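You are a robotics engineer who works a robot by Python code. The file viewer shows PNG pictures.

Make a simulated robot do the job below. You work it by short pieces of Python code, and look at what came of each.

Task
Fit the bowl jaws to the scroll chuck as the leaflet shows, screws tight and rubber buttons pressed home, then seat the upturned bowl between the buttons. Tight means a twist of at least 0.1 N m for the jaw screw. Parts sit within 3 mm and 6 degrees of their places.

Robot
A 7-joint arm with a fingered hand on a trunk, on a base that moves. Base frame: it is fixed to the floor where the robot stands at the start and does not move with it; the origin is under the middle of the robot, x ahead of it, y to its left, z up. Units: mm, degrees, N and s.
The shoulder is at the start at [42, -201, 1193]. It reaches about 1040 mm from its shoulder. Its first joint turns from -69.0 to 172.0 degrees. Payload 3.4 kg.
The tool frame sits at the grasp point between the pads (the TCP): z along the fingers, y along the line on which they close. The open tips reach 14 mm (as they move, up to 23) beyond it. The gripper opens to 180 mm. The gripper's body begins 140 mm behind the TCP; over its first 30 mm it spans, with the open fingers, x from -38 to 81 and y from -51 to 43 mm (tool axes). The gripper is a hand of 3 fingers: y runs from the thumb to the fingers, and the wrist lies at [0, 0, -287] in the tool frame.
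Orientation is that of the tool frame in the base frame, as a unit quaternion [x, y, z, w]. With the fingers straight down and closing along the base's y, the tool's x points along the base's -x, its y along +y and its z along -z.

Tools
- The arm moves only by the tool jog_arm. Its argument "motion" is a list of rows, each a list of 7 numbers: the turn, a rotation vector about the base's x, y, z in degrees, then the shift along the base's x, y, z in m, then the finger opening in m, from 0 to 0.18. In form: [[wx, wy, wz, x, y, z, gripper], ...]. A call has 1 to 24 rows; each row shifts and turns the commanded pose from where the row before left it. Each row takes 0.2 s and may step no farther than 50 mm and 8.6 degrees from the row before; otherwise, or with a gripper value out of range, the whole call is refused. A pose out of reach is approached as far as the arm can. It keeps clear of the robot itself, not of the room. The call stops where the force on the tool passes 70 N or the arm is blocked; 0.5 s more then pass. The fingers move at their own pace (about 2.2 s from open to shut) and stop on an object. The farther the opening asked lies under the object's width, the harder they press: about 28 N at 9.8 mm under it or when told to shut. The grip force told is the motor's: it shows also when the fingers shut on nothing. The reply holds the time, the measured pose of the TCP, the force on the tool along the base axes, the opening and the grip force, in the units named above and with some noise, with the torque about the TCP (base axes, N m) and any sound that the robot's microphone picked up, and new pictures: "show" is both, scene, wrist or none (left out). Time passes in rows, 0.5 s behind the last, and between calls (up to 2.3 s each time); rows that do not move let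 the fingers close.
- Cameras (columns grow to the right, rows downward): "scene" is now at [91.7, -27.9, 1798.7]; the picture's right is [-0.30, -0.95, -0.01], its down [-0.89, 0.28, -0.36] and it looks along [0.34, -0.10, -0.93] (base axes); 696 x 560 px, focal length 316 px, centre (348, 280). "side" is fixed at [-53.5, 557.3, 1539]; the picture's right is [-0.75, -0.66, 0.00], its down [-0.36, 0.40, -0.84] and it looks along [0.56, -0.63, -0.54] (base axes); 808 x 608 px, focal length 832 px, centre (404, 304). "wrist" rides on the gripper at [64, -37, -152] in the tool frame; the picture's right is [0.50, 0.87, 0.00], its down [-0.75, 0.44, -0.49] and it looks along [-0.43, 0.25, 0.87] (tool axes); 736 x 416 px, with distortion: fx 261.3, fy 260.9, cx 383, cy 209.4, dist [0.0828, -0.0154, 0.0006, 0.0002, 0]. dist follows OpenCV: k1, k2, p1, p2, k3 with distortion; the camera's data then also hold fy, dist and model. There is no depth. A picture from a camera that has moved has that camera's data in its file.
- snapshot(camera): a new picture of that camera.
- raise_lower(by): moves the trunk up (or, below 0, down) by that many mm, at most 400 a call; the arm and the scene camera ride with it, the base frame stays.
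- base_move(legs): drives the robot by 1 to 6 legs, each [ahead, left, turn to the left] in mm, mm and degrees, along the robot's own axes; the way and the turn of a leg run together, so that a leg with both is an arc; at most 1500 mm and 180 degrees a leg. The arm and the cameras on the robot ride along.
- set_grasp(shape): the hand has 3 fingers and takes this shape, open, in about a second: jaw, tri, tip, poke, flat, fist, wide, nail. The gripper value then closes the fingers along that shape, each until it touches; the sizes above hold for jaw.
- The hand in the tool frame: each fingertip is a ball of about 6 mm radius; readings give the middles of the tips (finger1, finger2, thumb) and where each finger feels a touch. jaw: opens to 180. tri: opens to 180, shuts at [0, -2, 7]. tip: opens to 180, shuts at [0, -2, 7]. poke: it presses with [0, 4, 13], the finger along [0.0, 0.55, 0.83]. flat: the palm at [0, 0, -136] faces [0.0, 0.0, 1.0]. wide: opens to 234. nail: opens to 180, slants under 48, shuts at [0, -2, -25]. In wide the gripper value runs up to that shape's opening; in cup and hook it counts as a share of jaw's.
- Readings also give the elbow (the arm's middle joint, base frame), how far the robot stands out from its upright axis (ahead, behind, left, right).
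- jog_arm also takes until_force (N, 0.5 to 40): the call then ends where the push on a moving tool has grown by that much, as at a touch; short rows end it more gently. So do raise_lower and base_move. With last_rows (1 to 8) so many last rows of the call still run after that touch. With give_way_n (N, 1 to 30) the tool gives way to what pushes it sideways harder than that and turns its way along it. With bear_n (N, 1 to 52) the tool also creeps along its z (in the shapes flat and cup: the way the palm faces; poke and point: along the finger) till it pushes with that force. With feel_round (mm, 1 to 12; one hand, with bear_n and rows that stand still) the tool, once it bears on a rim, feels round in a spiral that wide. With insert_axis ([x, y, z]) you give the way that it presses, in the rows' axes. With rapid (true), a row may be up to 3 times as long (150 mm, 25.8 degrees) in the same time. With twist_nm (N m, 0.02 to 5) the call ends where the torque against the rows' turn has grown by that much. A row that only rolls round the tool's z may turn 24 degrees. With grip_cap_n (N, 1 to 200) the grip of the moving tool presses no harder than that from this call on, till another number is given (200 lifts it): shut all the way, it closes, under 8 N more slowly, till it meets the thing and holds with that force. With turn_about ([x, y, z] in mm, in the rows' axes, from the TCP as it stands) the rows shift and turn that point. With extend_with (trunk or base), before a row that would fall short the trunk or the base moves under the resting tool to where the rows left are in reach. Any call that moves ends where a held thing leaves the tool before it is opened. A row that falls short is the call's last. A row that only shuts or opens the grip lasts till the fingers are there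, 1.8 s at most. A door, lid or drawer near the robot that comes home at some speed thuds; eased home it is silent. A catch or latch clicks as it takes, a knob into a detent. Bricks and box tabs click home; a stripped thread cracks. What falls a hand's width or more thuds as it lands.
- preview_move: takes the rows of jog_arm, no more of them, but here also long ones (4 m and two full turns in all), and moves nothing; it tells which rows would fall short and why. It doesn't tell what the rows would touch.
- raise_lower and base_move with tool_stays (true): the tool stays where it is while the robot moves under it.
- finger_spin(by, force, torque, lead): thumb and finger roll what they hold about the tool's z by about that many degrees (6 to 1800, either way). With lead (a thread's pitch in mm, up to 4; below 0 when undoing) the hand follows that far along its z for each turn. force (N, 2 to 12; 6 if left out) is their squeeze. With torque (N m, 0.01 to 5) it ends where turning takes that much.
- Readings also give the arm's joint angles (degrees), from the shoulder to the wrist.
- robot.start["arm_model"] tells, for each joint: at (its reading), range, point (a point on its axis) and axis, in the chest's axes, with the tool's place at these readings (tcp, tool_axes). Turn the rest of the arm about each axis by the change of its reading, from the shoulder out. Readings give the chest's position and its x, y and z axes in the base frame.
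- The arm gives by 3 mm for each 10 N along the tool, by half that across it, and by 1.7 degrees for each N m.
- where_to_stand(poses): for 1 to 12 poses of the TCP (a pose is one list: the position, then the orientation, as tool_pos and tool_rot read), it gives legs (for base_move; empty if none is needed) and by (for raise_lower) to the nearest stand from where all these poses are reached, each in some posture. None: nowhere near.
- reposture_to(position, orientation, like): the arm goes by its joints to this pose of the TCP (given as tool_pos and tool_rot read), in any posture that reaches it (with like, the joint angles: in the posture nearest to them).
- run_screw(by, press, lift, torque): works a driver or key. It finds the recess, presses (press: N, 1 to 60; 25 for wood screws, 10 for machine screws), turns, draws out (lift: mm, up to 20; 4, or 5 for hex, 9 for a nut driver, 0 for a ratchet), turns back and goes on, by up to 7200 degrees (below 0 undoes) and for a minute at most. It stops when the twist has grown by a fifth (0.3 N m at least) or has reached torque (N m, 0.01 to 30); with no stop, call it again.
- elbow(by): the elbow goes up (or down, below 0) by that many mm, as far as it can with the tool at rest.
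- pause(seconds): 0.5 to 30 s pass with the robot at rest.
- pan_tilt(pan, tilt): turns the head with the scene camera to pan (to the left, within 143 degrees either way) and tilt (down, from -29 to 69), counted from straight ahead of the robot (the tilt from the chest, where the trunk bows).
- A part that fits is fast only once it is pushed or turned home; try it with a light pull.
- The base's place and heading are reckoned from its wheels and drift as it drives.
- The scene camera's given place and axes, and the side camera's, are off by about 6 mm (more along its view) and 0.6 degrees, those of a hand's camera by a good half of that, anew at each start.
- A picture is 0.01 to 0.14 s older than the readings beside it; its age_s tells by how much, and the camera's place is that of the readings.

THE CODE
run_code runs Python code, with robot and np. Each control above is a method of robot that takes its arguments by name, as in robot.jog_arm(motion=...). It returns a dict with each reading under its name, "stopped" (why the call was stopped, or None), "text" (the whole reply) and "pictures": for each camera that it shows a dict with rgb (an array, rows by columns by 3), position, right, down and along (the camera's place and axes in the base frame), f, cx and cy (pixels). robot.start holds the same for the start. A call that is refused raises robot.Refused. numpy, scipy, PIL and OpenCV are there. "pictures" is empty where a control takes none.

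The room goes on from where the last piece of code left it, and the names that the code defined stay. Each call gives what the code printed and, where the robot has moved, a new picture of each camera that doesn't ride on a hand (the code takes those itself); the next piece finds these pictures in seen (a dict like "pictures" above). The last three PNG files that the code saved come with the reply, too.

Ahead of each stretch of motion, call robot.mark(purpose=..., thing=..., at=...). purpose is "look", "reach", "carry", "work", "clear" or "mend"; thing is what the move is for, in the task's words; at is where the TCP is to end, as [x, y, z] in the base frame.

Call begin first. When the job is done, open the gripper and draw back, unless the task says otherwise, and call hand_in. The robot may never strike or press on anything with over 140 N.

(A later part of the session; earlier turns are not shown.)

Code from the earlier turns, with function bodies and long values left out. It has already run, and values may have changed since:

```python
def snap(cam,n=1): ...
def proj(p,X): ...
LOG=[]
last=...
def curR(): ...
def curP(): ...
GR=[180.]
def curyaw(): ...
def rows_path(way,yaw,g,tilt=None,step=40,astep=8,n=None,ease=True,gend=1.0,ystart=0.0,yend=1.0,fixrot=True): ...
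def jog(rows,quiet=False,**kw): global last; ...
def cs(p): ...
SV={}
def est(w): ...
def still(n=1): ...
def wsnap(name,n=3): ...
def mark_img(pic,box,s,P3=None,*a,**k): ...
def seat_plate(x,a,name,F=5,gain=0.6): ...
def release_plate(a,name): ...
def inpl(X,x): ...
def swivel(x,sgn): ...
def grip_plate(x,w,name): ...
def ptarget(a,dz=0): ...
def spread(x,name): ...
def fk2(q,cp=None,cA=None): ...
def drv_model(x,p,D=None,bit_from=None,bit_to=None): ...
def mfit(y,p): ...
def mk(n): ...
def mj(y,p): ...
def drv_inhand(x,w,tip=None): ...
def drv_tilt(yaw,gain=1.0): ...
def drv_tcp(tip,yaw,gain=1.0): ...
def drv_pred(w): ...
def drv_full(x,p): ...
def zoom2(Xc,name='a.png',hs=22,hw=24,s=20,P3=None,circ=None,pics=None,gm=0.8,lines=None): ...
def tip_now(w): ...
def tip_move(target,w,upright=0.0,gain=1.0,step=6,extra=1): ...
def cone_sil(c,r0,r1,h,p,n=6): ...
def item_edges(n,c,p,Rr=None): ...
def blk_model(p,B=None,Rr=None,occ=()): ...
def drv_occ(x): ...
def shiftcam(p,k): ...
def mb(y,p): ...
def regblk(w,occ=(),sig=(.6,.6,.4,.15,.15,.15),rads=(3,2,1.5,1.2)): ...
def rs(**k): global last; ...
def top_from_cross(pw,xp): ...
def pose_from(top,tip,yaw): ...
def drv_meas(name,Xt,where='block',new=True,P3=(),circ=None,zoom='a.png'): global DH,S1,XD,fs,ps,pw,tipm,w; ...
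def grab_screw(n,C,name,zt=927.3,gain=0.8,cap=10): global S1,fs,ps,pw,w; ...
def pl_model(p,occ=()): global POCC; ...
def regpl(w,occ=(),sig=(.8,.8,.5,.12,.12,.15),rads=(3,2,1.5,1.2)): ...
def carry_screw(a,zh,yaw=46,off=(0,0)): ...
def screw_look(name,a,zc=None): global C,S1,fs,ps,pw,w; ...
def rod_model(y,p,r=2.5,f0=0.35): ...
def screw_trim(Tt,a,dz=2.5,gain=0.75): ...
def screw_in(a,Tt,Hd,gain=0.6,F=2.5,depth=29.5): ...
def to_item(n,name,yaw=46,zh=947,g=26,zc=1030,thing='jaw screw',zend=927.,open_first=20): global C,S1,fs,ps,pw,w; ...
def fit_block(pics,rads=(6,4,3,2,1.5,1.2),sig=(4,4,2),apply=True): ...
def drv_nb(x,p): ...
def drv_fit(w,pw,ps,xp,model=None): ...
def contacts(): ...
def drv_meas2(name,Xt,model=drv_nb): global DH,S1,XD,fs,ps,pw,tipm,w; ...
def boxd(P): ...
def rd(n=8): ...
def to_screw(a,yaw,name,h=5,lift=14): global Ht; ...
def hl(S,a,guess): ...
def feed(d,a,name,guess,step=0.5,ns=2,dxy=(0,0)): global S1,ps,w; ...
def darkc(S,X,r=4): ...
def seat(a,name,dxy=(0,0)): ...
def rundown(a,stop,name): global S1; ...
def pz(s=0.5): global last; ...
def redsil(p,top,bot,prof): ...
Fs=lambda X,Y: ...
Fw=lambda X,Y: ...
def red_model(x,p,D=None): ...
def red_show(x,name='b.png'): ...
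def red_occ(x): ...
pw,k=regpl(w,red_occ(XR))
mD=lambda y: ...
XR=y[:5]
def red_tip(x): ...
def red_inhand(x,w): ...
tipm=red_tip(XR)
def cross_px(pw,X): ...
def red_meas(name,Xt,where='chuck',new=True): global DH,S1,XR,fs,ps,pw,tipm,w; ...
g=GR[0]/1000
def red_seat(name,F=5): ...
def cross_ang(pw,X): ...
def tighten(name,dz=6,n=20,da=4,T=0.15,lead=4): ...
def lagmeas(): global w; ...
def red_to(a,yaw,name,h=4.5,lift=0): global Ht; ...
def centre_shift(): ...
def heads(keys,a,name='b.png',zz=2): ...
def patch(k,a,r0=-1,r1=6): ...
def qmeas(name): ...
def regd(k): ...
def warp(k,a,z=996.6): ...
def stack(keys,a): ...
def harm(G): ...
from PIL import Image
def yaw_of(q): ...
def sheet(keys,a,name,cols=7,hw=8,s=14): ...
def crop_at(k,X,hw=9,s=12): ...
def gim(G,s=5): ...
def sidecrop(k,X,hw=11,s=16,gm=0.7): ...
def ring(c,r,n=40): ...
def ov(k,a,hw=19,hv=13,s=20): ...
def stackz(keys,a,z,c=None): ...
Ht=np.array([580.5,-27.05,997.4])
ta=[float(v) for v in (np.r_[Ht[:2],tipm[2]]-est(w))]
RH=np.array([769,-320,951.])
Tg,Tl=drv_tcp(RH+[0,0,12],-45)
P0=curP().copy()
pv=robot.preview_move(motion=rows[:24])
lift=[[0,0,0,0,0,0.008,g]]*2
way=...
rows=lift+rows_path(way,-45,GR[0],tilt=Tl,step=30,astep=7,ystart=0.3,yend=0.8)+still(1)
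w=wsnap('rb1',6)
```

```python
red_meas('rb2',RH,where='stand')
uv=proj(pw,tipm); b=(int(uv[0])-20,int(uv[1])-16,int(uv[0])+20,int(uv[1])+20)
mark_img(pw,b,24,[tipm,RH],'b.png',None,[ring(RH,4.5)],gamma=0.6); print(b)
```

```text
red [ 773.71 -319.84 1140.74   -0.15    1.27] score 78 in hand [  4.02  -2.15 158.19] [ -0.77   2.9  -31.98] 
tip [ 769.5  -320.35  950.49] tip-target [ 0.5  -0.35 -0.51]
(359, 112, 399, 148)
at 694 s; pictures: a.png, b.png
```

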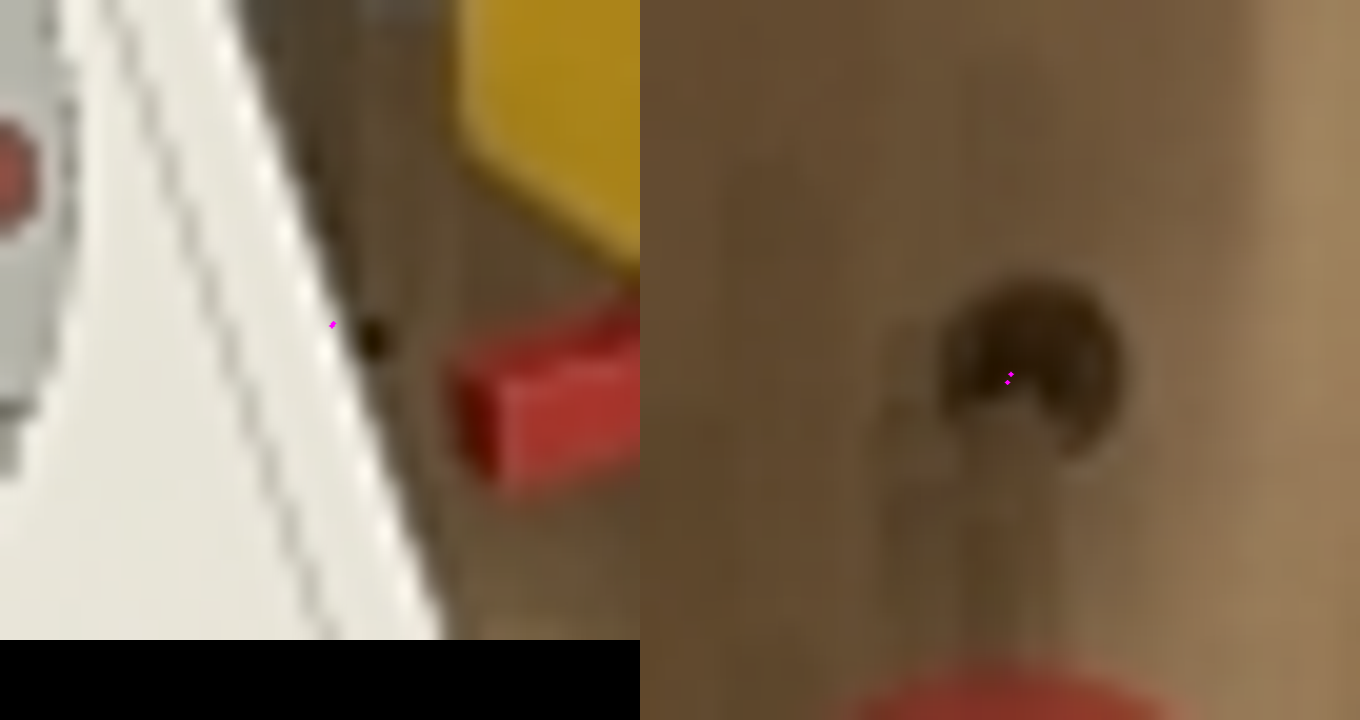

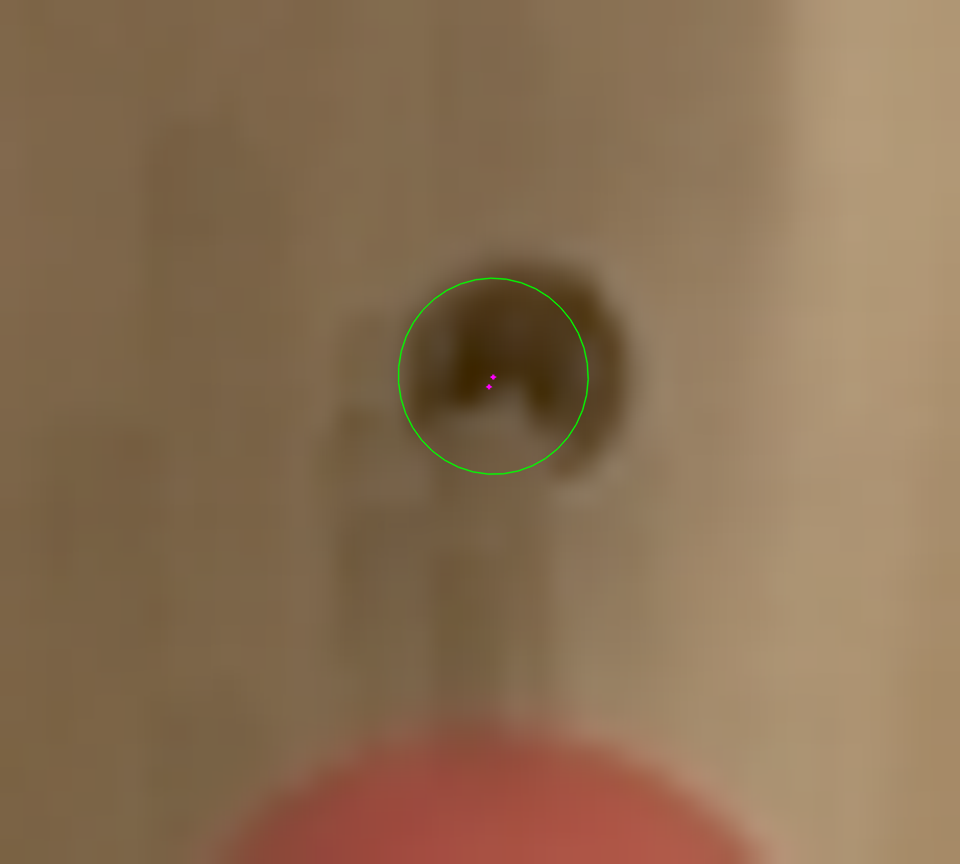

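```python
rows=[[0,0,0,-0.0003,0.0004,-0.004,g]]*3+[[0,0,0,-0.0003,0,-0.005,g]]*9+[[0,0,0,0,0,-0.002,g]]*7
jog(rows,until_force=3.5)
```

```text
stopped: stopped in row 19: the force on the tool changed by as much as was asked; the commanded pose now lies on the row's line, as far along as the tool got | tool_pos: [765.2, -321.1, 1040.9] | contact_force: [-0.2, -0.2, -0.5] | wrist_torque: [-0.03, -0.04, 0.01] | opening: 28.1 | finger_force: 13.8 | fingertips: [[16.2, 8.9, 6.1], [-13.7, 8.8, 6.3], [0.9, -16.4, 5.4]] | joint angles: [89.8, 33.3, -86.9, 33.7, -92.9, 90.0, 135.2] | rpy [  0.56  -0.76 -44.82]
   >> touch: [[13.4, 7.7, 5.5], [-10.4, 7.0, 6.3], [-0.3, -11.9, 4.9]] / joints allow a turn about the tool's z of: [30.0, -300.0] / stopped in row 19: the force on the tool changed by as much as was asked; the commanded pose now lies on the row's line, as far along as the tool got
at 699 s; pictures: scene, side
```

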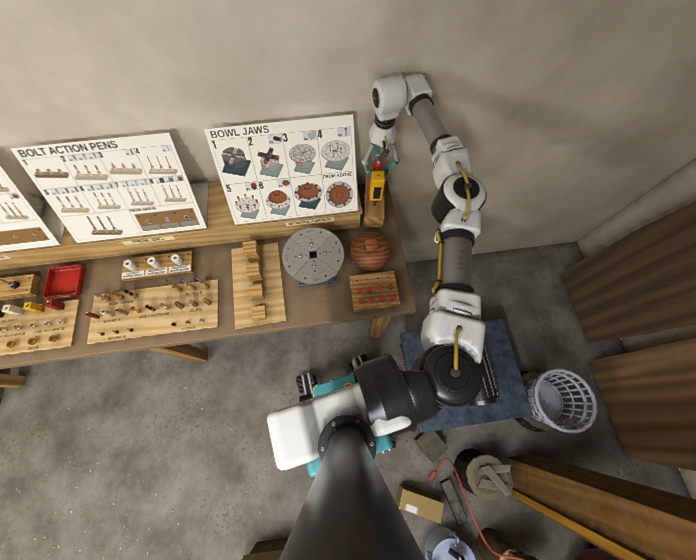

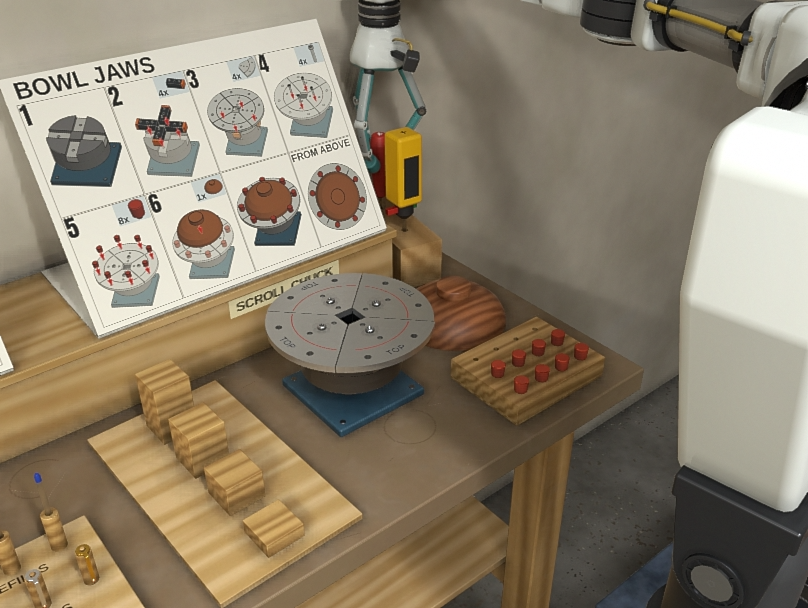

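```python
robot.mark(purpose='clear',thing='hand driver',at=[765.,-321.,1138.])
jog([[0,0,0,0,0,0,0.041]],quiet=True); print(last['opening'],last['contact_force'])
jog([[0,0,0,0,0,0.012,0.041],[0,0,0,0,0,0.025,0.041],[0,0,0,-0.002,0,0.03,0.041]],quiet=True)
robot.mark(purpose='reach',thing='jaw screw (right)',at=[534.4,-59.7,1045.])
way=[[752,-327,1138],[700,-335,1140],[610,-270,1120],[545,-110,1072],[534.4,-59.7,1050]]
rows=rows_path(way,110,41,step=35,astep=8.4,ystart=0.14)
print(len(rows)); jog(rows)
last=robot.set_grasp(shape='poke'); LOG.append({k:v for k,v in last.items() if k!='pictures'}); print(last['text'])
w=wsnap('k1',4); Image.fromarray(w['rgb'].astype(np.uint8)).resize((1472,832),Image.LANCZOS).save('b.png')
```

```text
40.2 [-0.2, 0.6, -0.9]
24
tool_pos: [534.8, -61.1, 1050.9] | contact_force: [0.4, -0.6, 0.8] | wrist_torque: [0.04, 0.02, -0.02] | opening: 40.2 | finger_force: 0.0 | fingertips: [[22.8, 14.0, 8.0], [-24.7, 13.9, 8.1], [-0.9, -27.1, 7.2]] | joint angles: [88.6, 38.5, -86.5, 99.0, -91.6, 92.7, 40.3] | rpy [ -0.07   0.09 110.04]
   >> joints allow a turn about the tool's z of: [130.0, -210.0]
clock: 709.7
tool_pos: [535.0, -60.6, 1050.2]
tool_rot: [0.819, -0.573, 0.001, 0.0]
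contact_force: [-0.1, -0.6, 0.7]
wrist_torque: [-0.01, 0.03, -0.01]
opening: 0.3
finger_force: 0.0
shape: poke
fingertips: [[12.2, 6.5, -44.1], [-12.3, 5.9, -42.4], [-0.2, 7.2, 7.1]]
joint angles: [88.6, 38.4, -86.5, 98.8, -91.6, 92.6, 40.2]
elbow: [381.6, -377.5, 1327.0]
trunk travel left (down, up): [-436.0, 107.0]
robot x, y, heading: [39.4, 33.9, -0.1]
stands out: [600.0, 287.0, 267.0, 493.0]
chest position: [45.6, 29.9, 1332.2]
chest axes: [[1.0, 0.0003, -0.0094], [-0.0003, 1.0, 0.0038], [0.0094, -0.0038, 0.9999]]
head pan, tilt: [-17.4, 68.8]
at 710 s; pictures: scene, side, b.png
```

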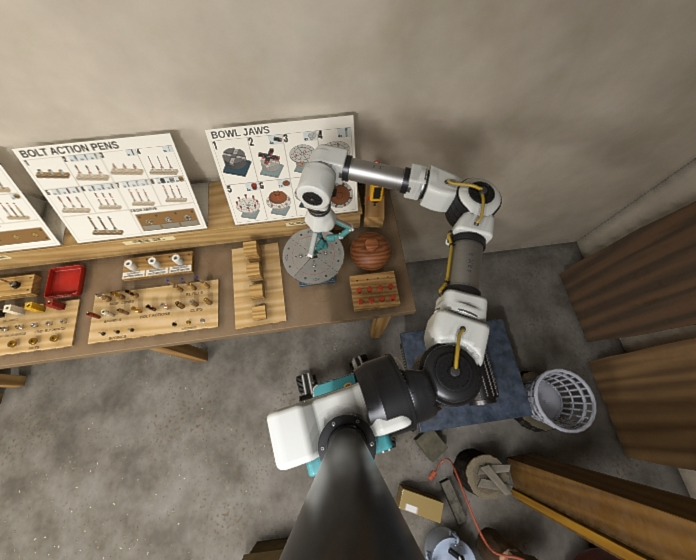

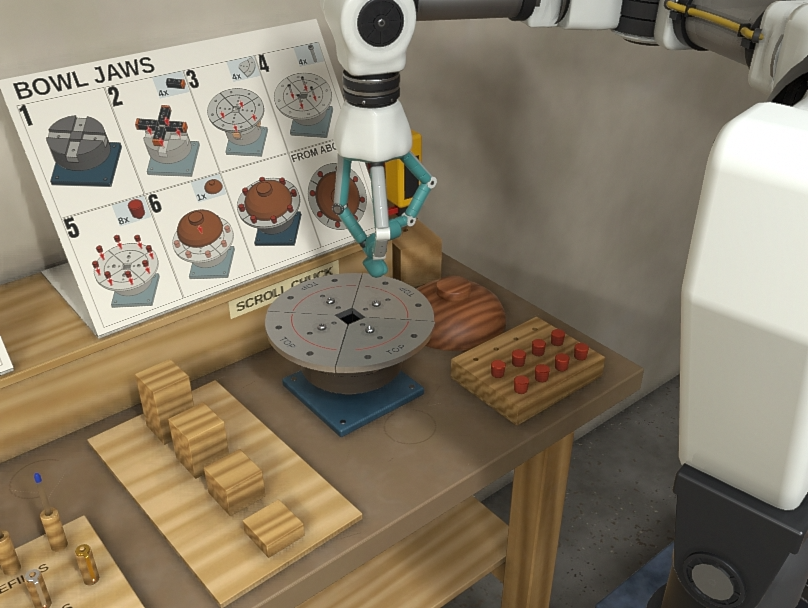

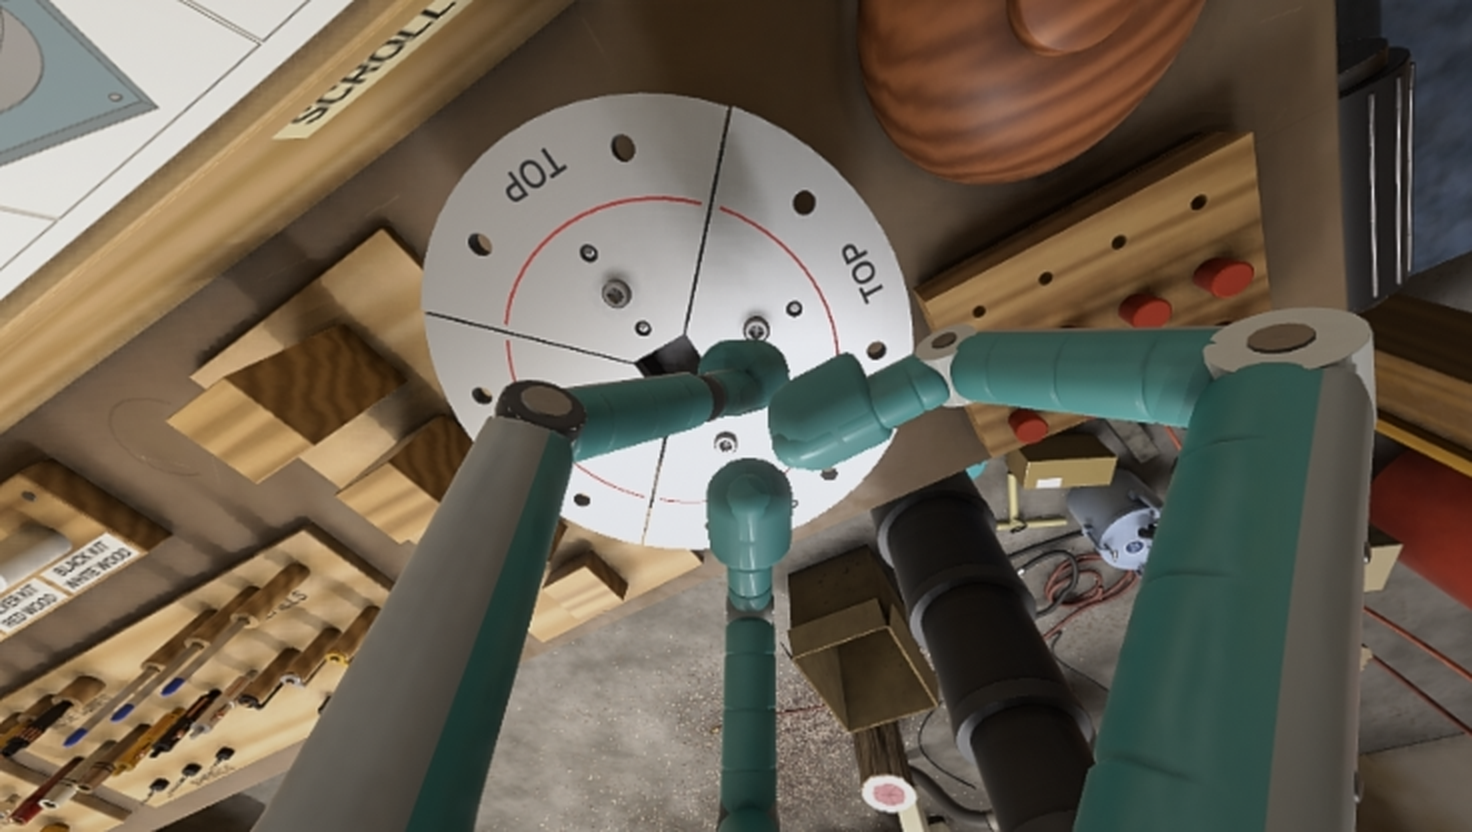

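```python
S1=snap('side',10); SV['k1']=S1; ps=cs(S1); pw,k=regpl(w,[(np.r_[est(w),0,0,0],[-20,-20,-18],[20,20,120])]); C=est(w)+k[:3]; print(k,C)
Rq=curR(); pts=[C+Rq.apply(v) for v in ([0,7.2,7.1],[0,4,13],[0,0,0])]
fs=zoom2(pts[0],hs=22,hw=30,s=14,P3=pts,circ=[(pts[0],6)])
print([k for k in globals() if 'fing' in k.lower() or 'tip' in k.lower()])
```

```text
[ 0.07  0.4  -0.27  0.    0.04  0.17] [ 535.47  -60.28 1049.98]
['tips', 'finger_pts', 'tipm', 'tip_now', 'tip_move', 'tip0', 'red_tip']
at 710 s; pictures: a.png
```

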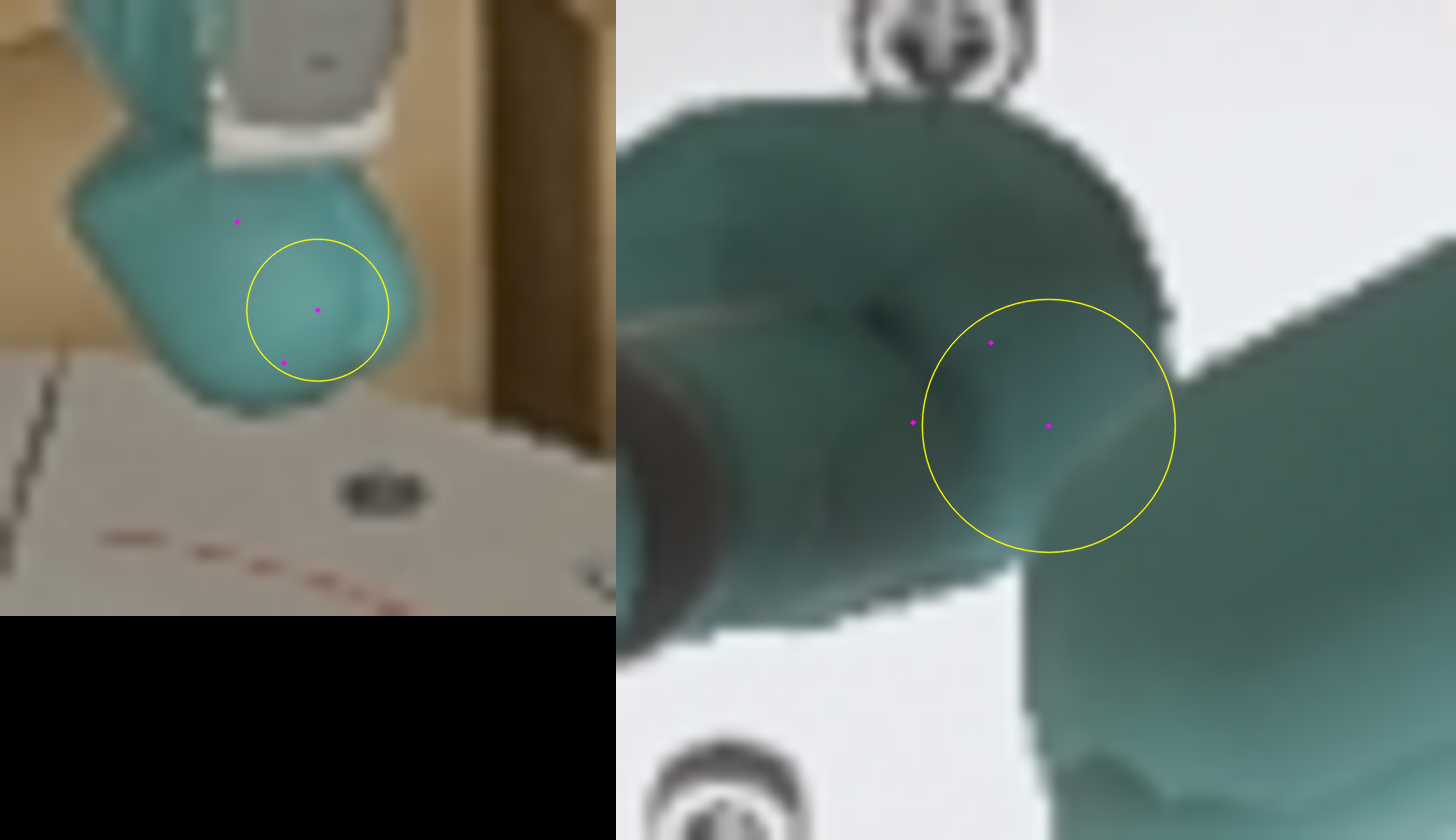

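```python
HT={270:np.array([534.4,-59.7,997.3]),180:np.array([501.8,-13.7,997.4]),90:np.array([547.8,19.0,997.4]),0:np.array([580.5,-27.05,997.4])}
GR[0]=0; g=0.0
Ht=HT[270]; Tg=Ht-curR().apply([0,2.0,15]); d=Tg-C; print(d)
robot.mark(purpose='reach',thing='jaw screw (right)',at=[float(v) for v in Tg])
rows=[[0,0,0,d[0]/4000,d[1]/4000,(d[2]+5)/4000,0]]*4
jog(rows,quiet=True)
jog([[0,0,0,0,0,-0.001,0]]*10,until_force=5)
def pk_look(name,n=5):
    global w,S1,ps,pw,C,fs
    w=wsnap(name,n); S1=snap('side',10); SV[name]=S1; ps=cs(S1); pw,k=regpl(w,[(np.r_[est(w),0,0,0],[-20,-20,-18],[20,20,120])]); C=est(w)+k[:3]
    print('TCP',C,'head in tool frame',curR().inv().apply(Ht-C))
    fs=zoom2(Ht+[0,0,4],hs=22,hw=34,s=14,P3=[Ht],lines=[ring(Ht-[0,0,3.8],5.3)])
pk_look('k2')
```

```text
[  0.78   1.29 -37.68]
stopped: stopped in row 10: the force on the tool changed by as much as was asked; the commanded pose now lies on the row's line, as far along as the tool got | tool_pos: [534.2, -59.1, 1011.4] | contact_force: [0.1, 0.3, 0.9] | wrist_torque: [-0.02, -0.01, 0.01] | opening: 0.3 | finger_force: 0.0 | fingertips: [[14.0, 8.3, -45.1], [-13.2, 7.4, -46.6], [-0.5, 0.7, 8.1]] | joint angles: [86.4, 38.2, -87.6, 98.7, -93.7, 90.4, 40.3] | rpy [ -0.23   0.12 110.04]
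   >> touch: [-, -, [-1.8, -1.0, 14.2]] / joints allow a turn about the tool's z of: [130.0, -210.0] / stopped in row 10: the force on the tool changed by as much as was asked; the commanded pose now lies on the row's line, as far along as the tool got
TCP [ 535.35  -58.38 1011.51] head in tool frame [ 0.88  1.41 14.21]
at 714 s; pictures: scene, side, a.png
```

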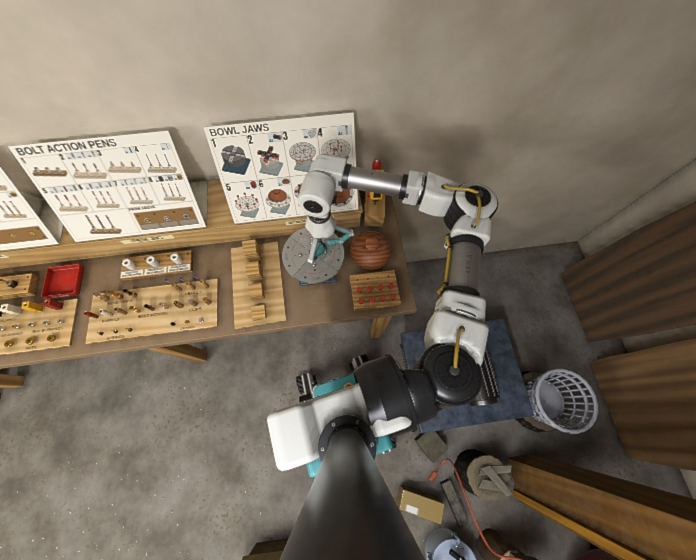

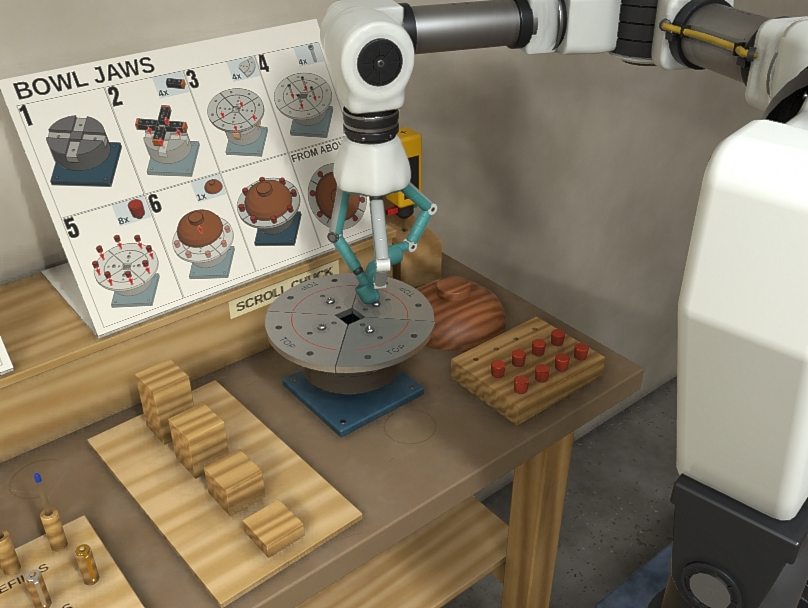

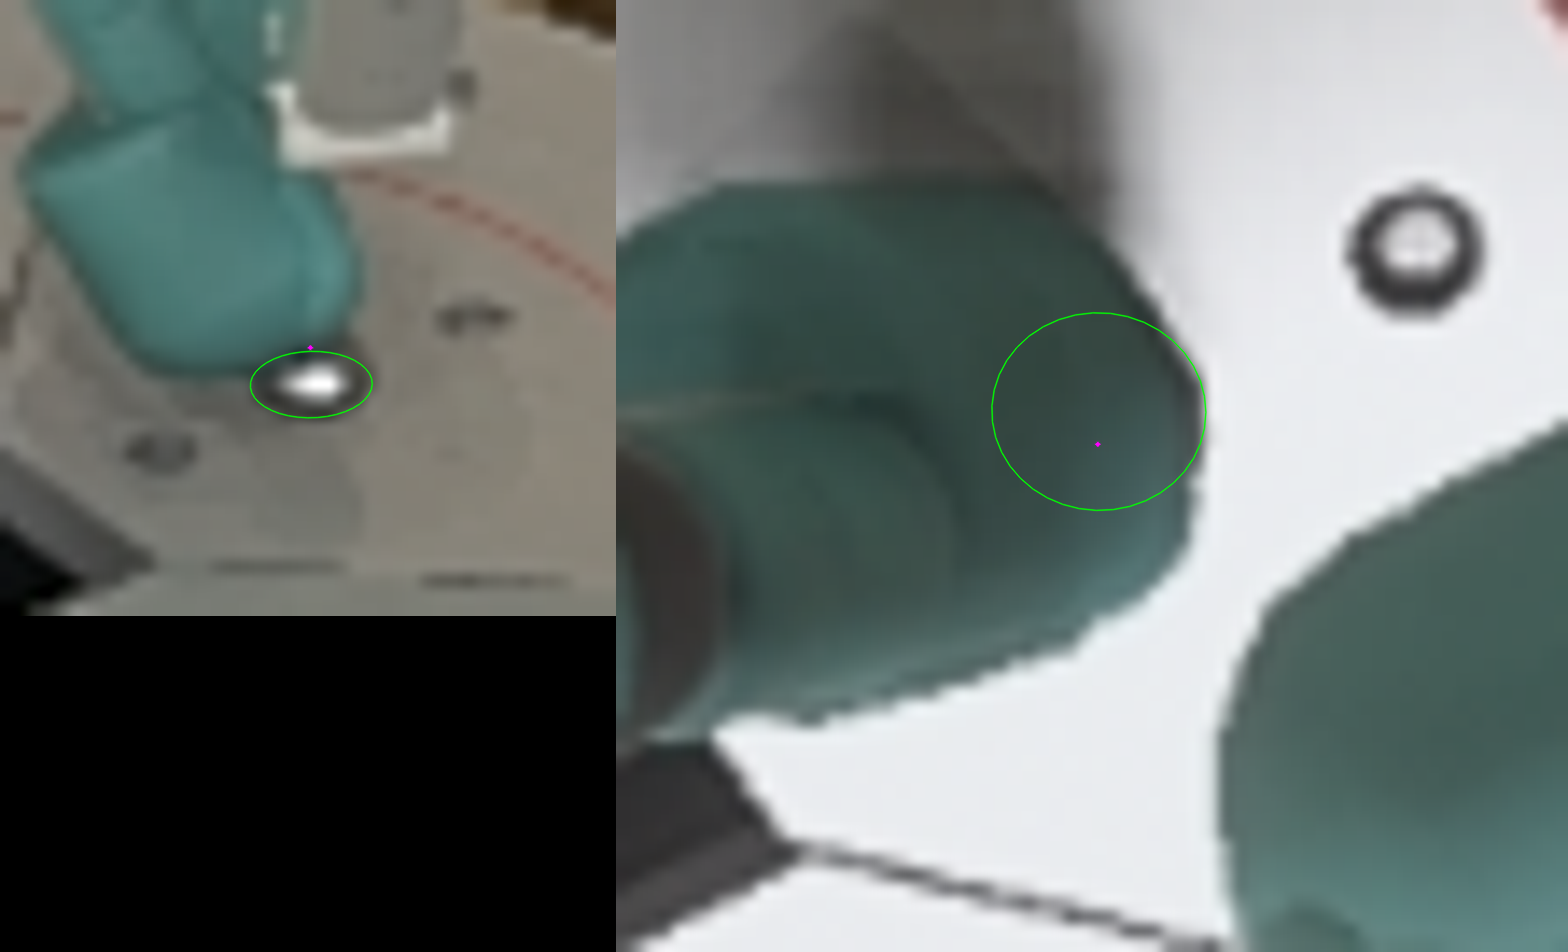

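```python
d=curR().apply([0.9,5.6,0])
robot.mark(purpose='reach',thing='jaw screw (right)',at=[float(v) for v in curP()+d])
rows=[[0,0,0,d[0]/4000,d[1]/4000,0.003,0],[0,0,0,d[0]/2000,d[1]/2000,0.001,0],[0,0,0,d[0]/4000,d[1]/4000,-0.001,0]]+[[0,0,0,0,0,-0.0015,0]]*4+still(2)
jog(rows)
pk_look('k3')
```

```text
tool_pos: [531.6, -60.4, 1011.1] | contact_force: [1.6, 0.0, 6.4] | wrist_torque: [-0.02, 0.01, -0.01] | opening: 0.3 | finger_force: 0.1 | fingertips: [[14.0, 8.3, -45.1], [-13.2, 7.4, -46.6], [0.1, 1.6, 7.2]] | joint angles: [86.2, 38.9, -87.5, 99.7, -93.9, 90.3, 40.7] | rpy [ -0.39   0.15 110.04]
   >> mean force: [0.72, -0.3, 5.83] / touch: [-, -, [-1.0, 0.3, 14.1]] / joints allow a turn about the tool's z of: [130.0, -210.0]
TCP [ 532.28  -60.82 1010.74] head in tool frame [-0.36 -2.29 13.45]
at 715 s; pictures: scene, side, a.png
```

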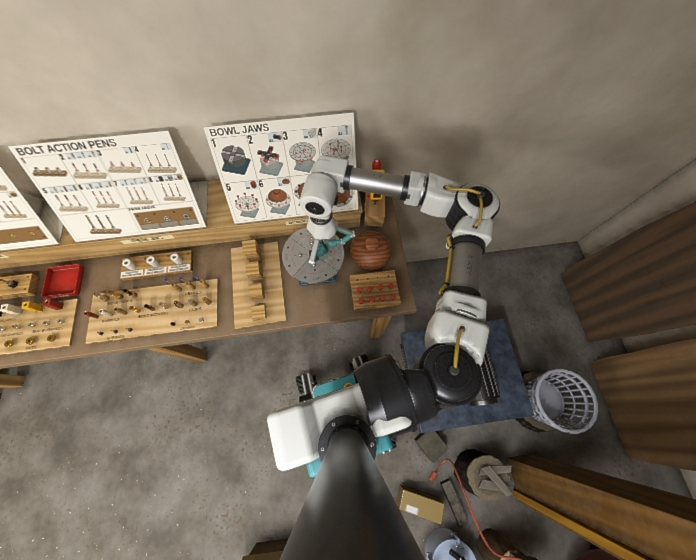

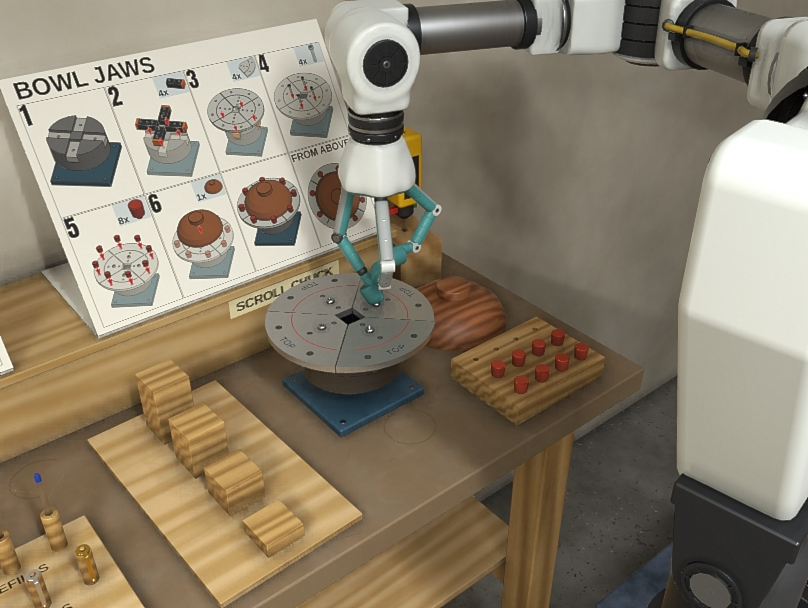

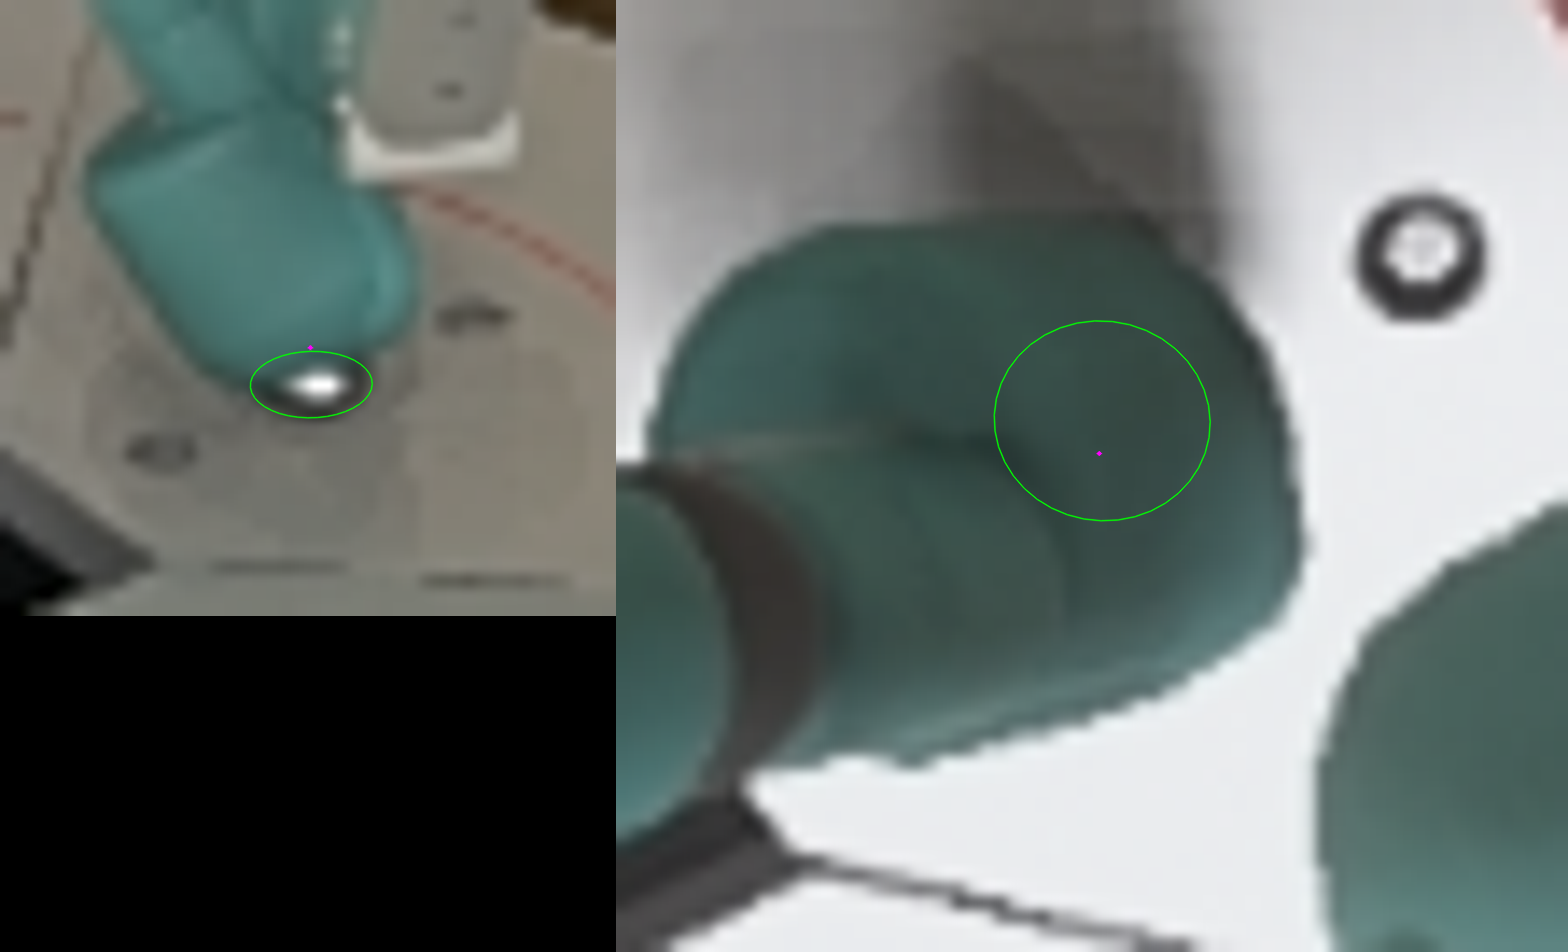

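```python
d=curR().apply([-0.3,-3.2,0]); e=curR().apply([0,-0.25,0])
robot.mark(purpose='work',thing='jaw screw (right): tighten with the thumb',at=[float(v) for v in curP()+d-[0,0,4]])
rows=[[0,0,0,0,0,0.004,0],[0,0,0,d[0]/1000,d[1]/1000,0.001,0],[0,0,0,0,0,-0.001,0]]+[[0,0,0,e[0]/1000,e[1]/1000,-0.002,0]]*6+still(2)
jog(rows)
pk_look('k4')
```

```text
tool_pos: [536.3, -58.8, 1009.8] | contact_force: [1.8, -3.3, 21.3] | wrist_torque: [-0.11, -0.01, 0.0] | opening: 0.3 | finger_force: 0.2 | fingertips: [[14.0, 8.3, -45.1], [-13.2, 7.4, -46.6], [0.5, 1.6, 6.7]] | joint angles: [85.9, 38.4, -87.3, 98.5, -93.9, 90.1, 39.9] | rpy [ -0.51  -0.08 109.95]
   >> mean force: [3.16, -2.76, 20.0] / touch: [-, -, [1.9, 1.7, 13.4]] / joints allow a turn about the tool's z of: [130.0, -210.0]
TCP [ 536.25  -59.36 1009.97] head in tool frame [-0.29  1.97 12.65]
at 718 s; pictures: scene, side, a.png
```

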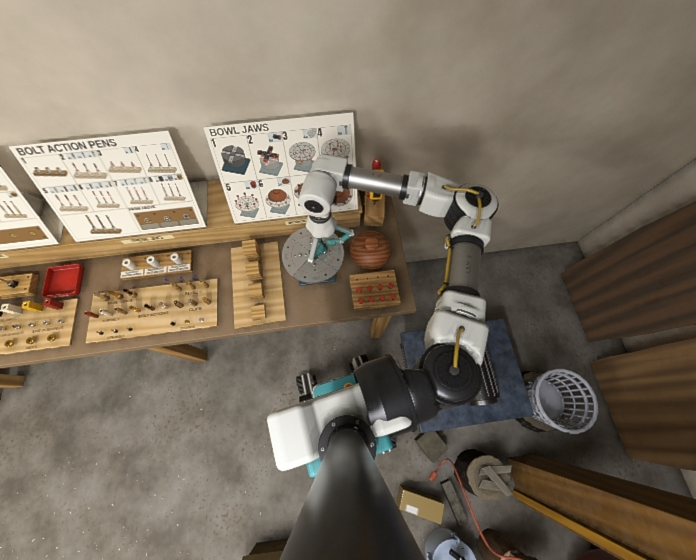

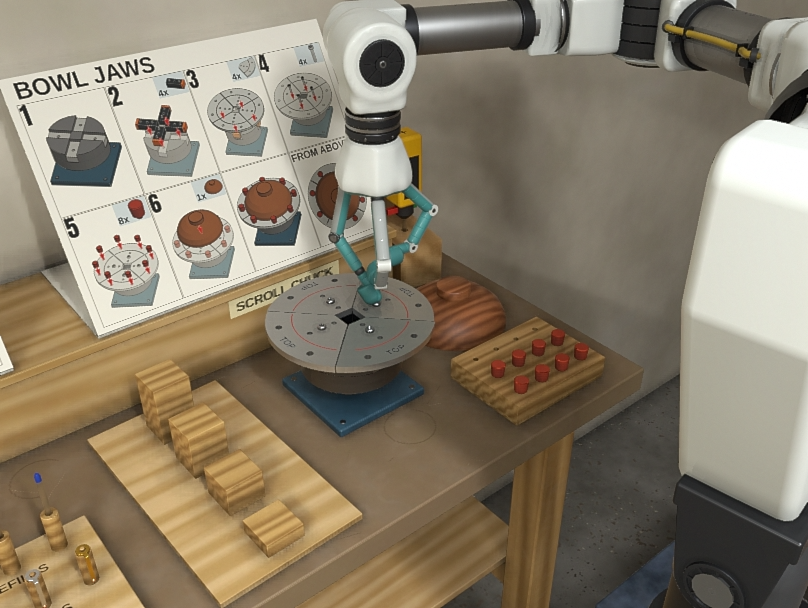

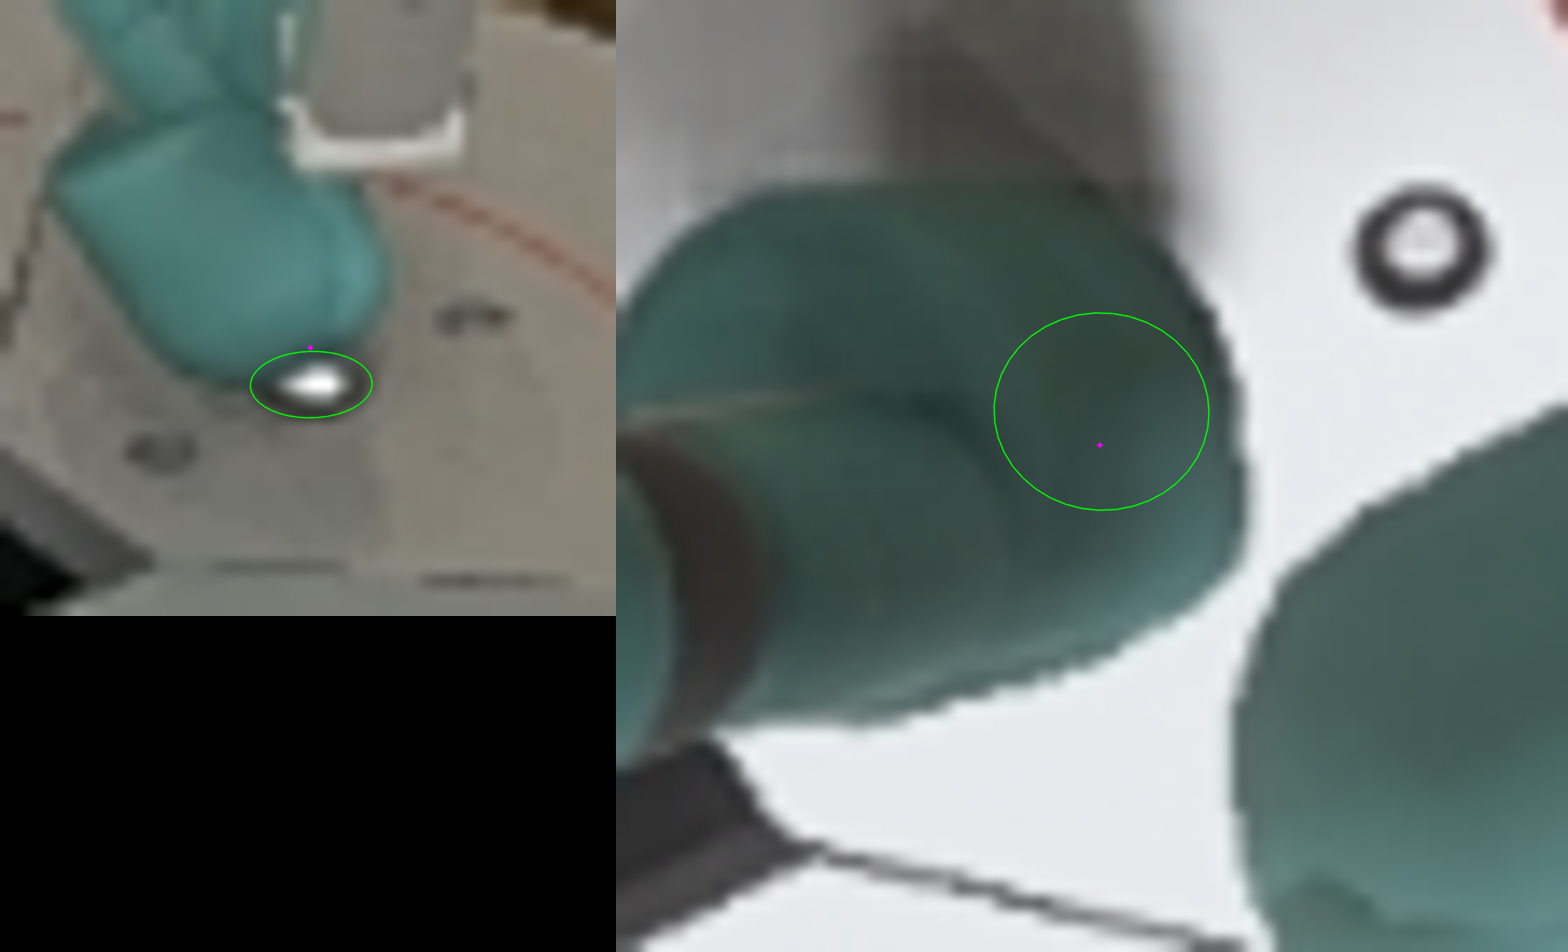

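```python
ta=[float(v) for v in (Ht-C)]
y0=curyaw()
jog([[0,0,-1,0,0,-0.0016,0]]*3+[[0,0,-4,0,0,0,0]]*14,twist_nm=0.14,turn_about=ta)
print(curyaw()-y0)
pk_look('k5')
```

```text
tool_pos: [535.2, -58.6, 1012.0] | contact_force: [1.7, 0.0, 31.8] | wrist_torque: [-0.08, -0.01, 0.0] | opening: 0.3 | finger_force: 0.1 | fingertips: [[14.0, 8.3, -45.1], [-13.2, 7.4, -46.6], [0.2, 0.2, 6.6]] | joint angles: [84.9, 38.3, -86.1, 98.5, -95.0, 90.9, 99.1] | rpy [-0.61 -0.47 50.93]
   >> touch: [-, -, [1.8, -1.2, 14.2]] / joints allow a turn about the tool's z of: [70.0, -270.0]
-59.02139642402194
TCP [ 536.24  -59.87 1011.03] head in tool frame [ 1.14  1.68 13.7 ]
at 722 s; pictures: scene, side, a.png
```

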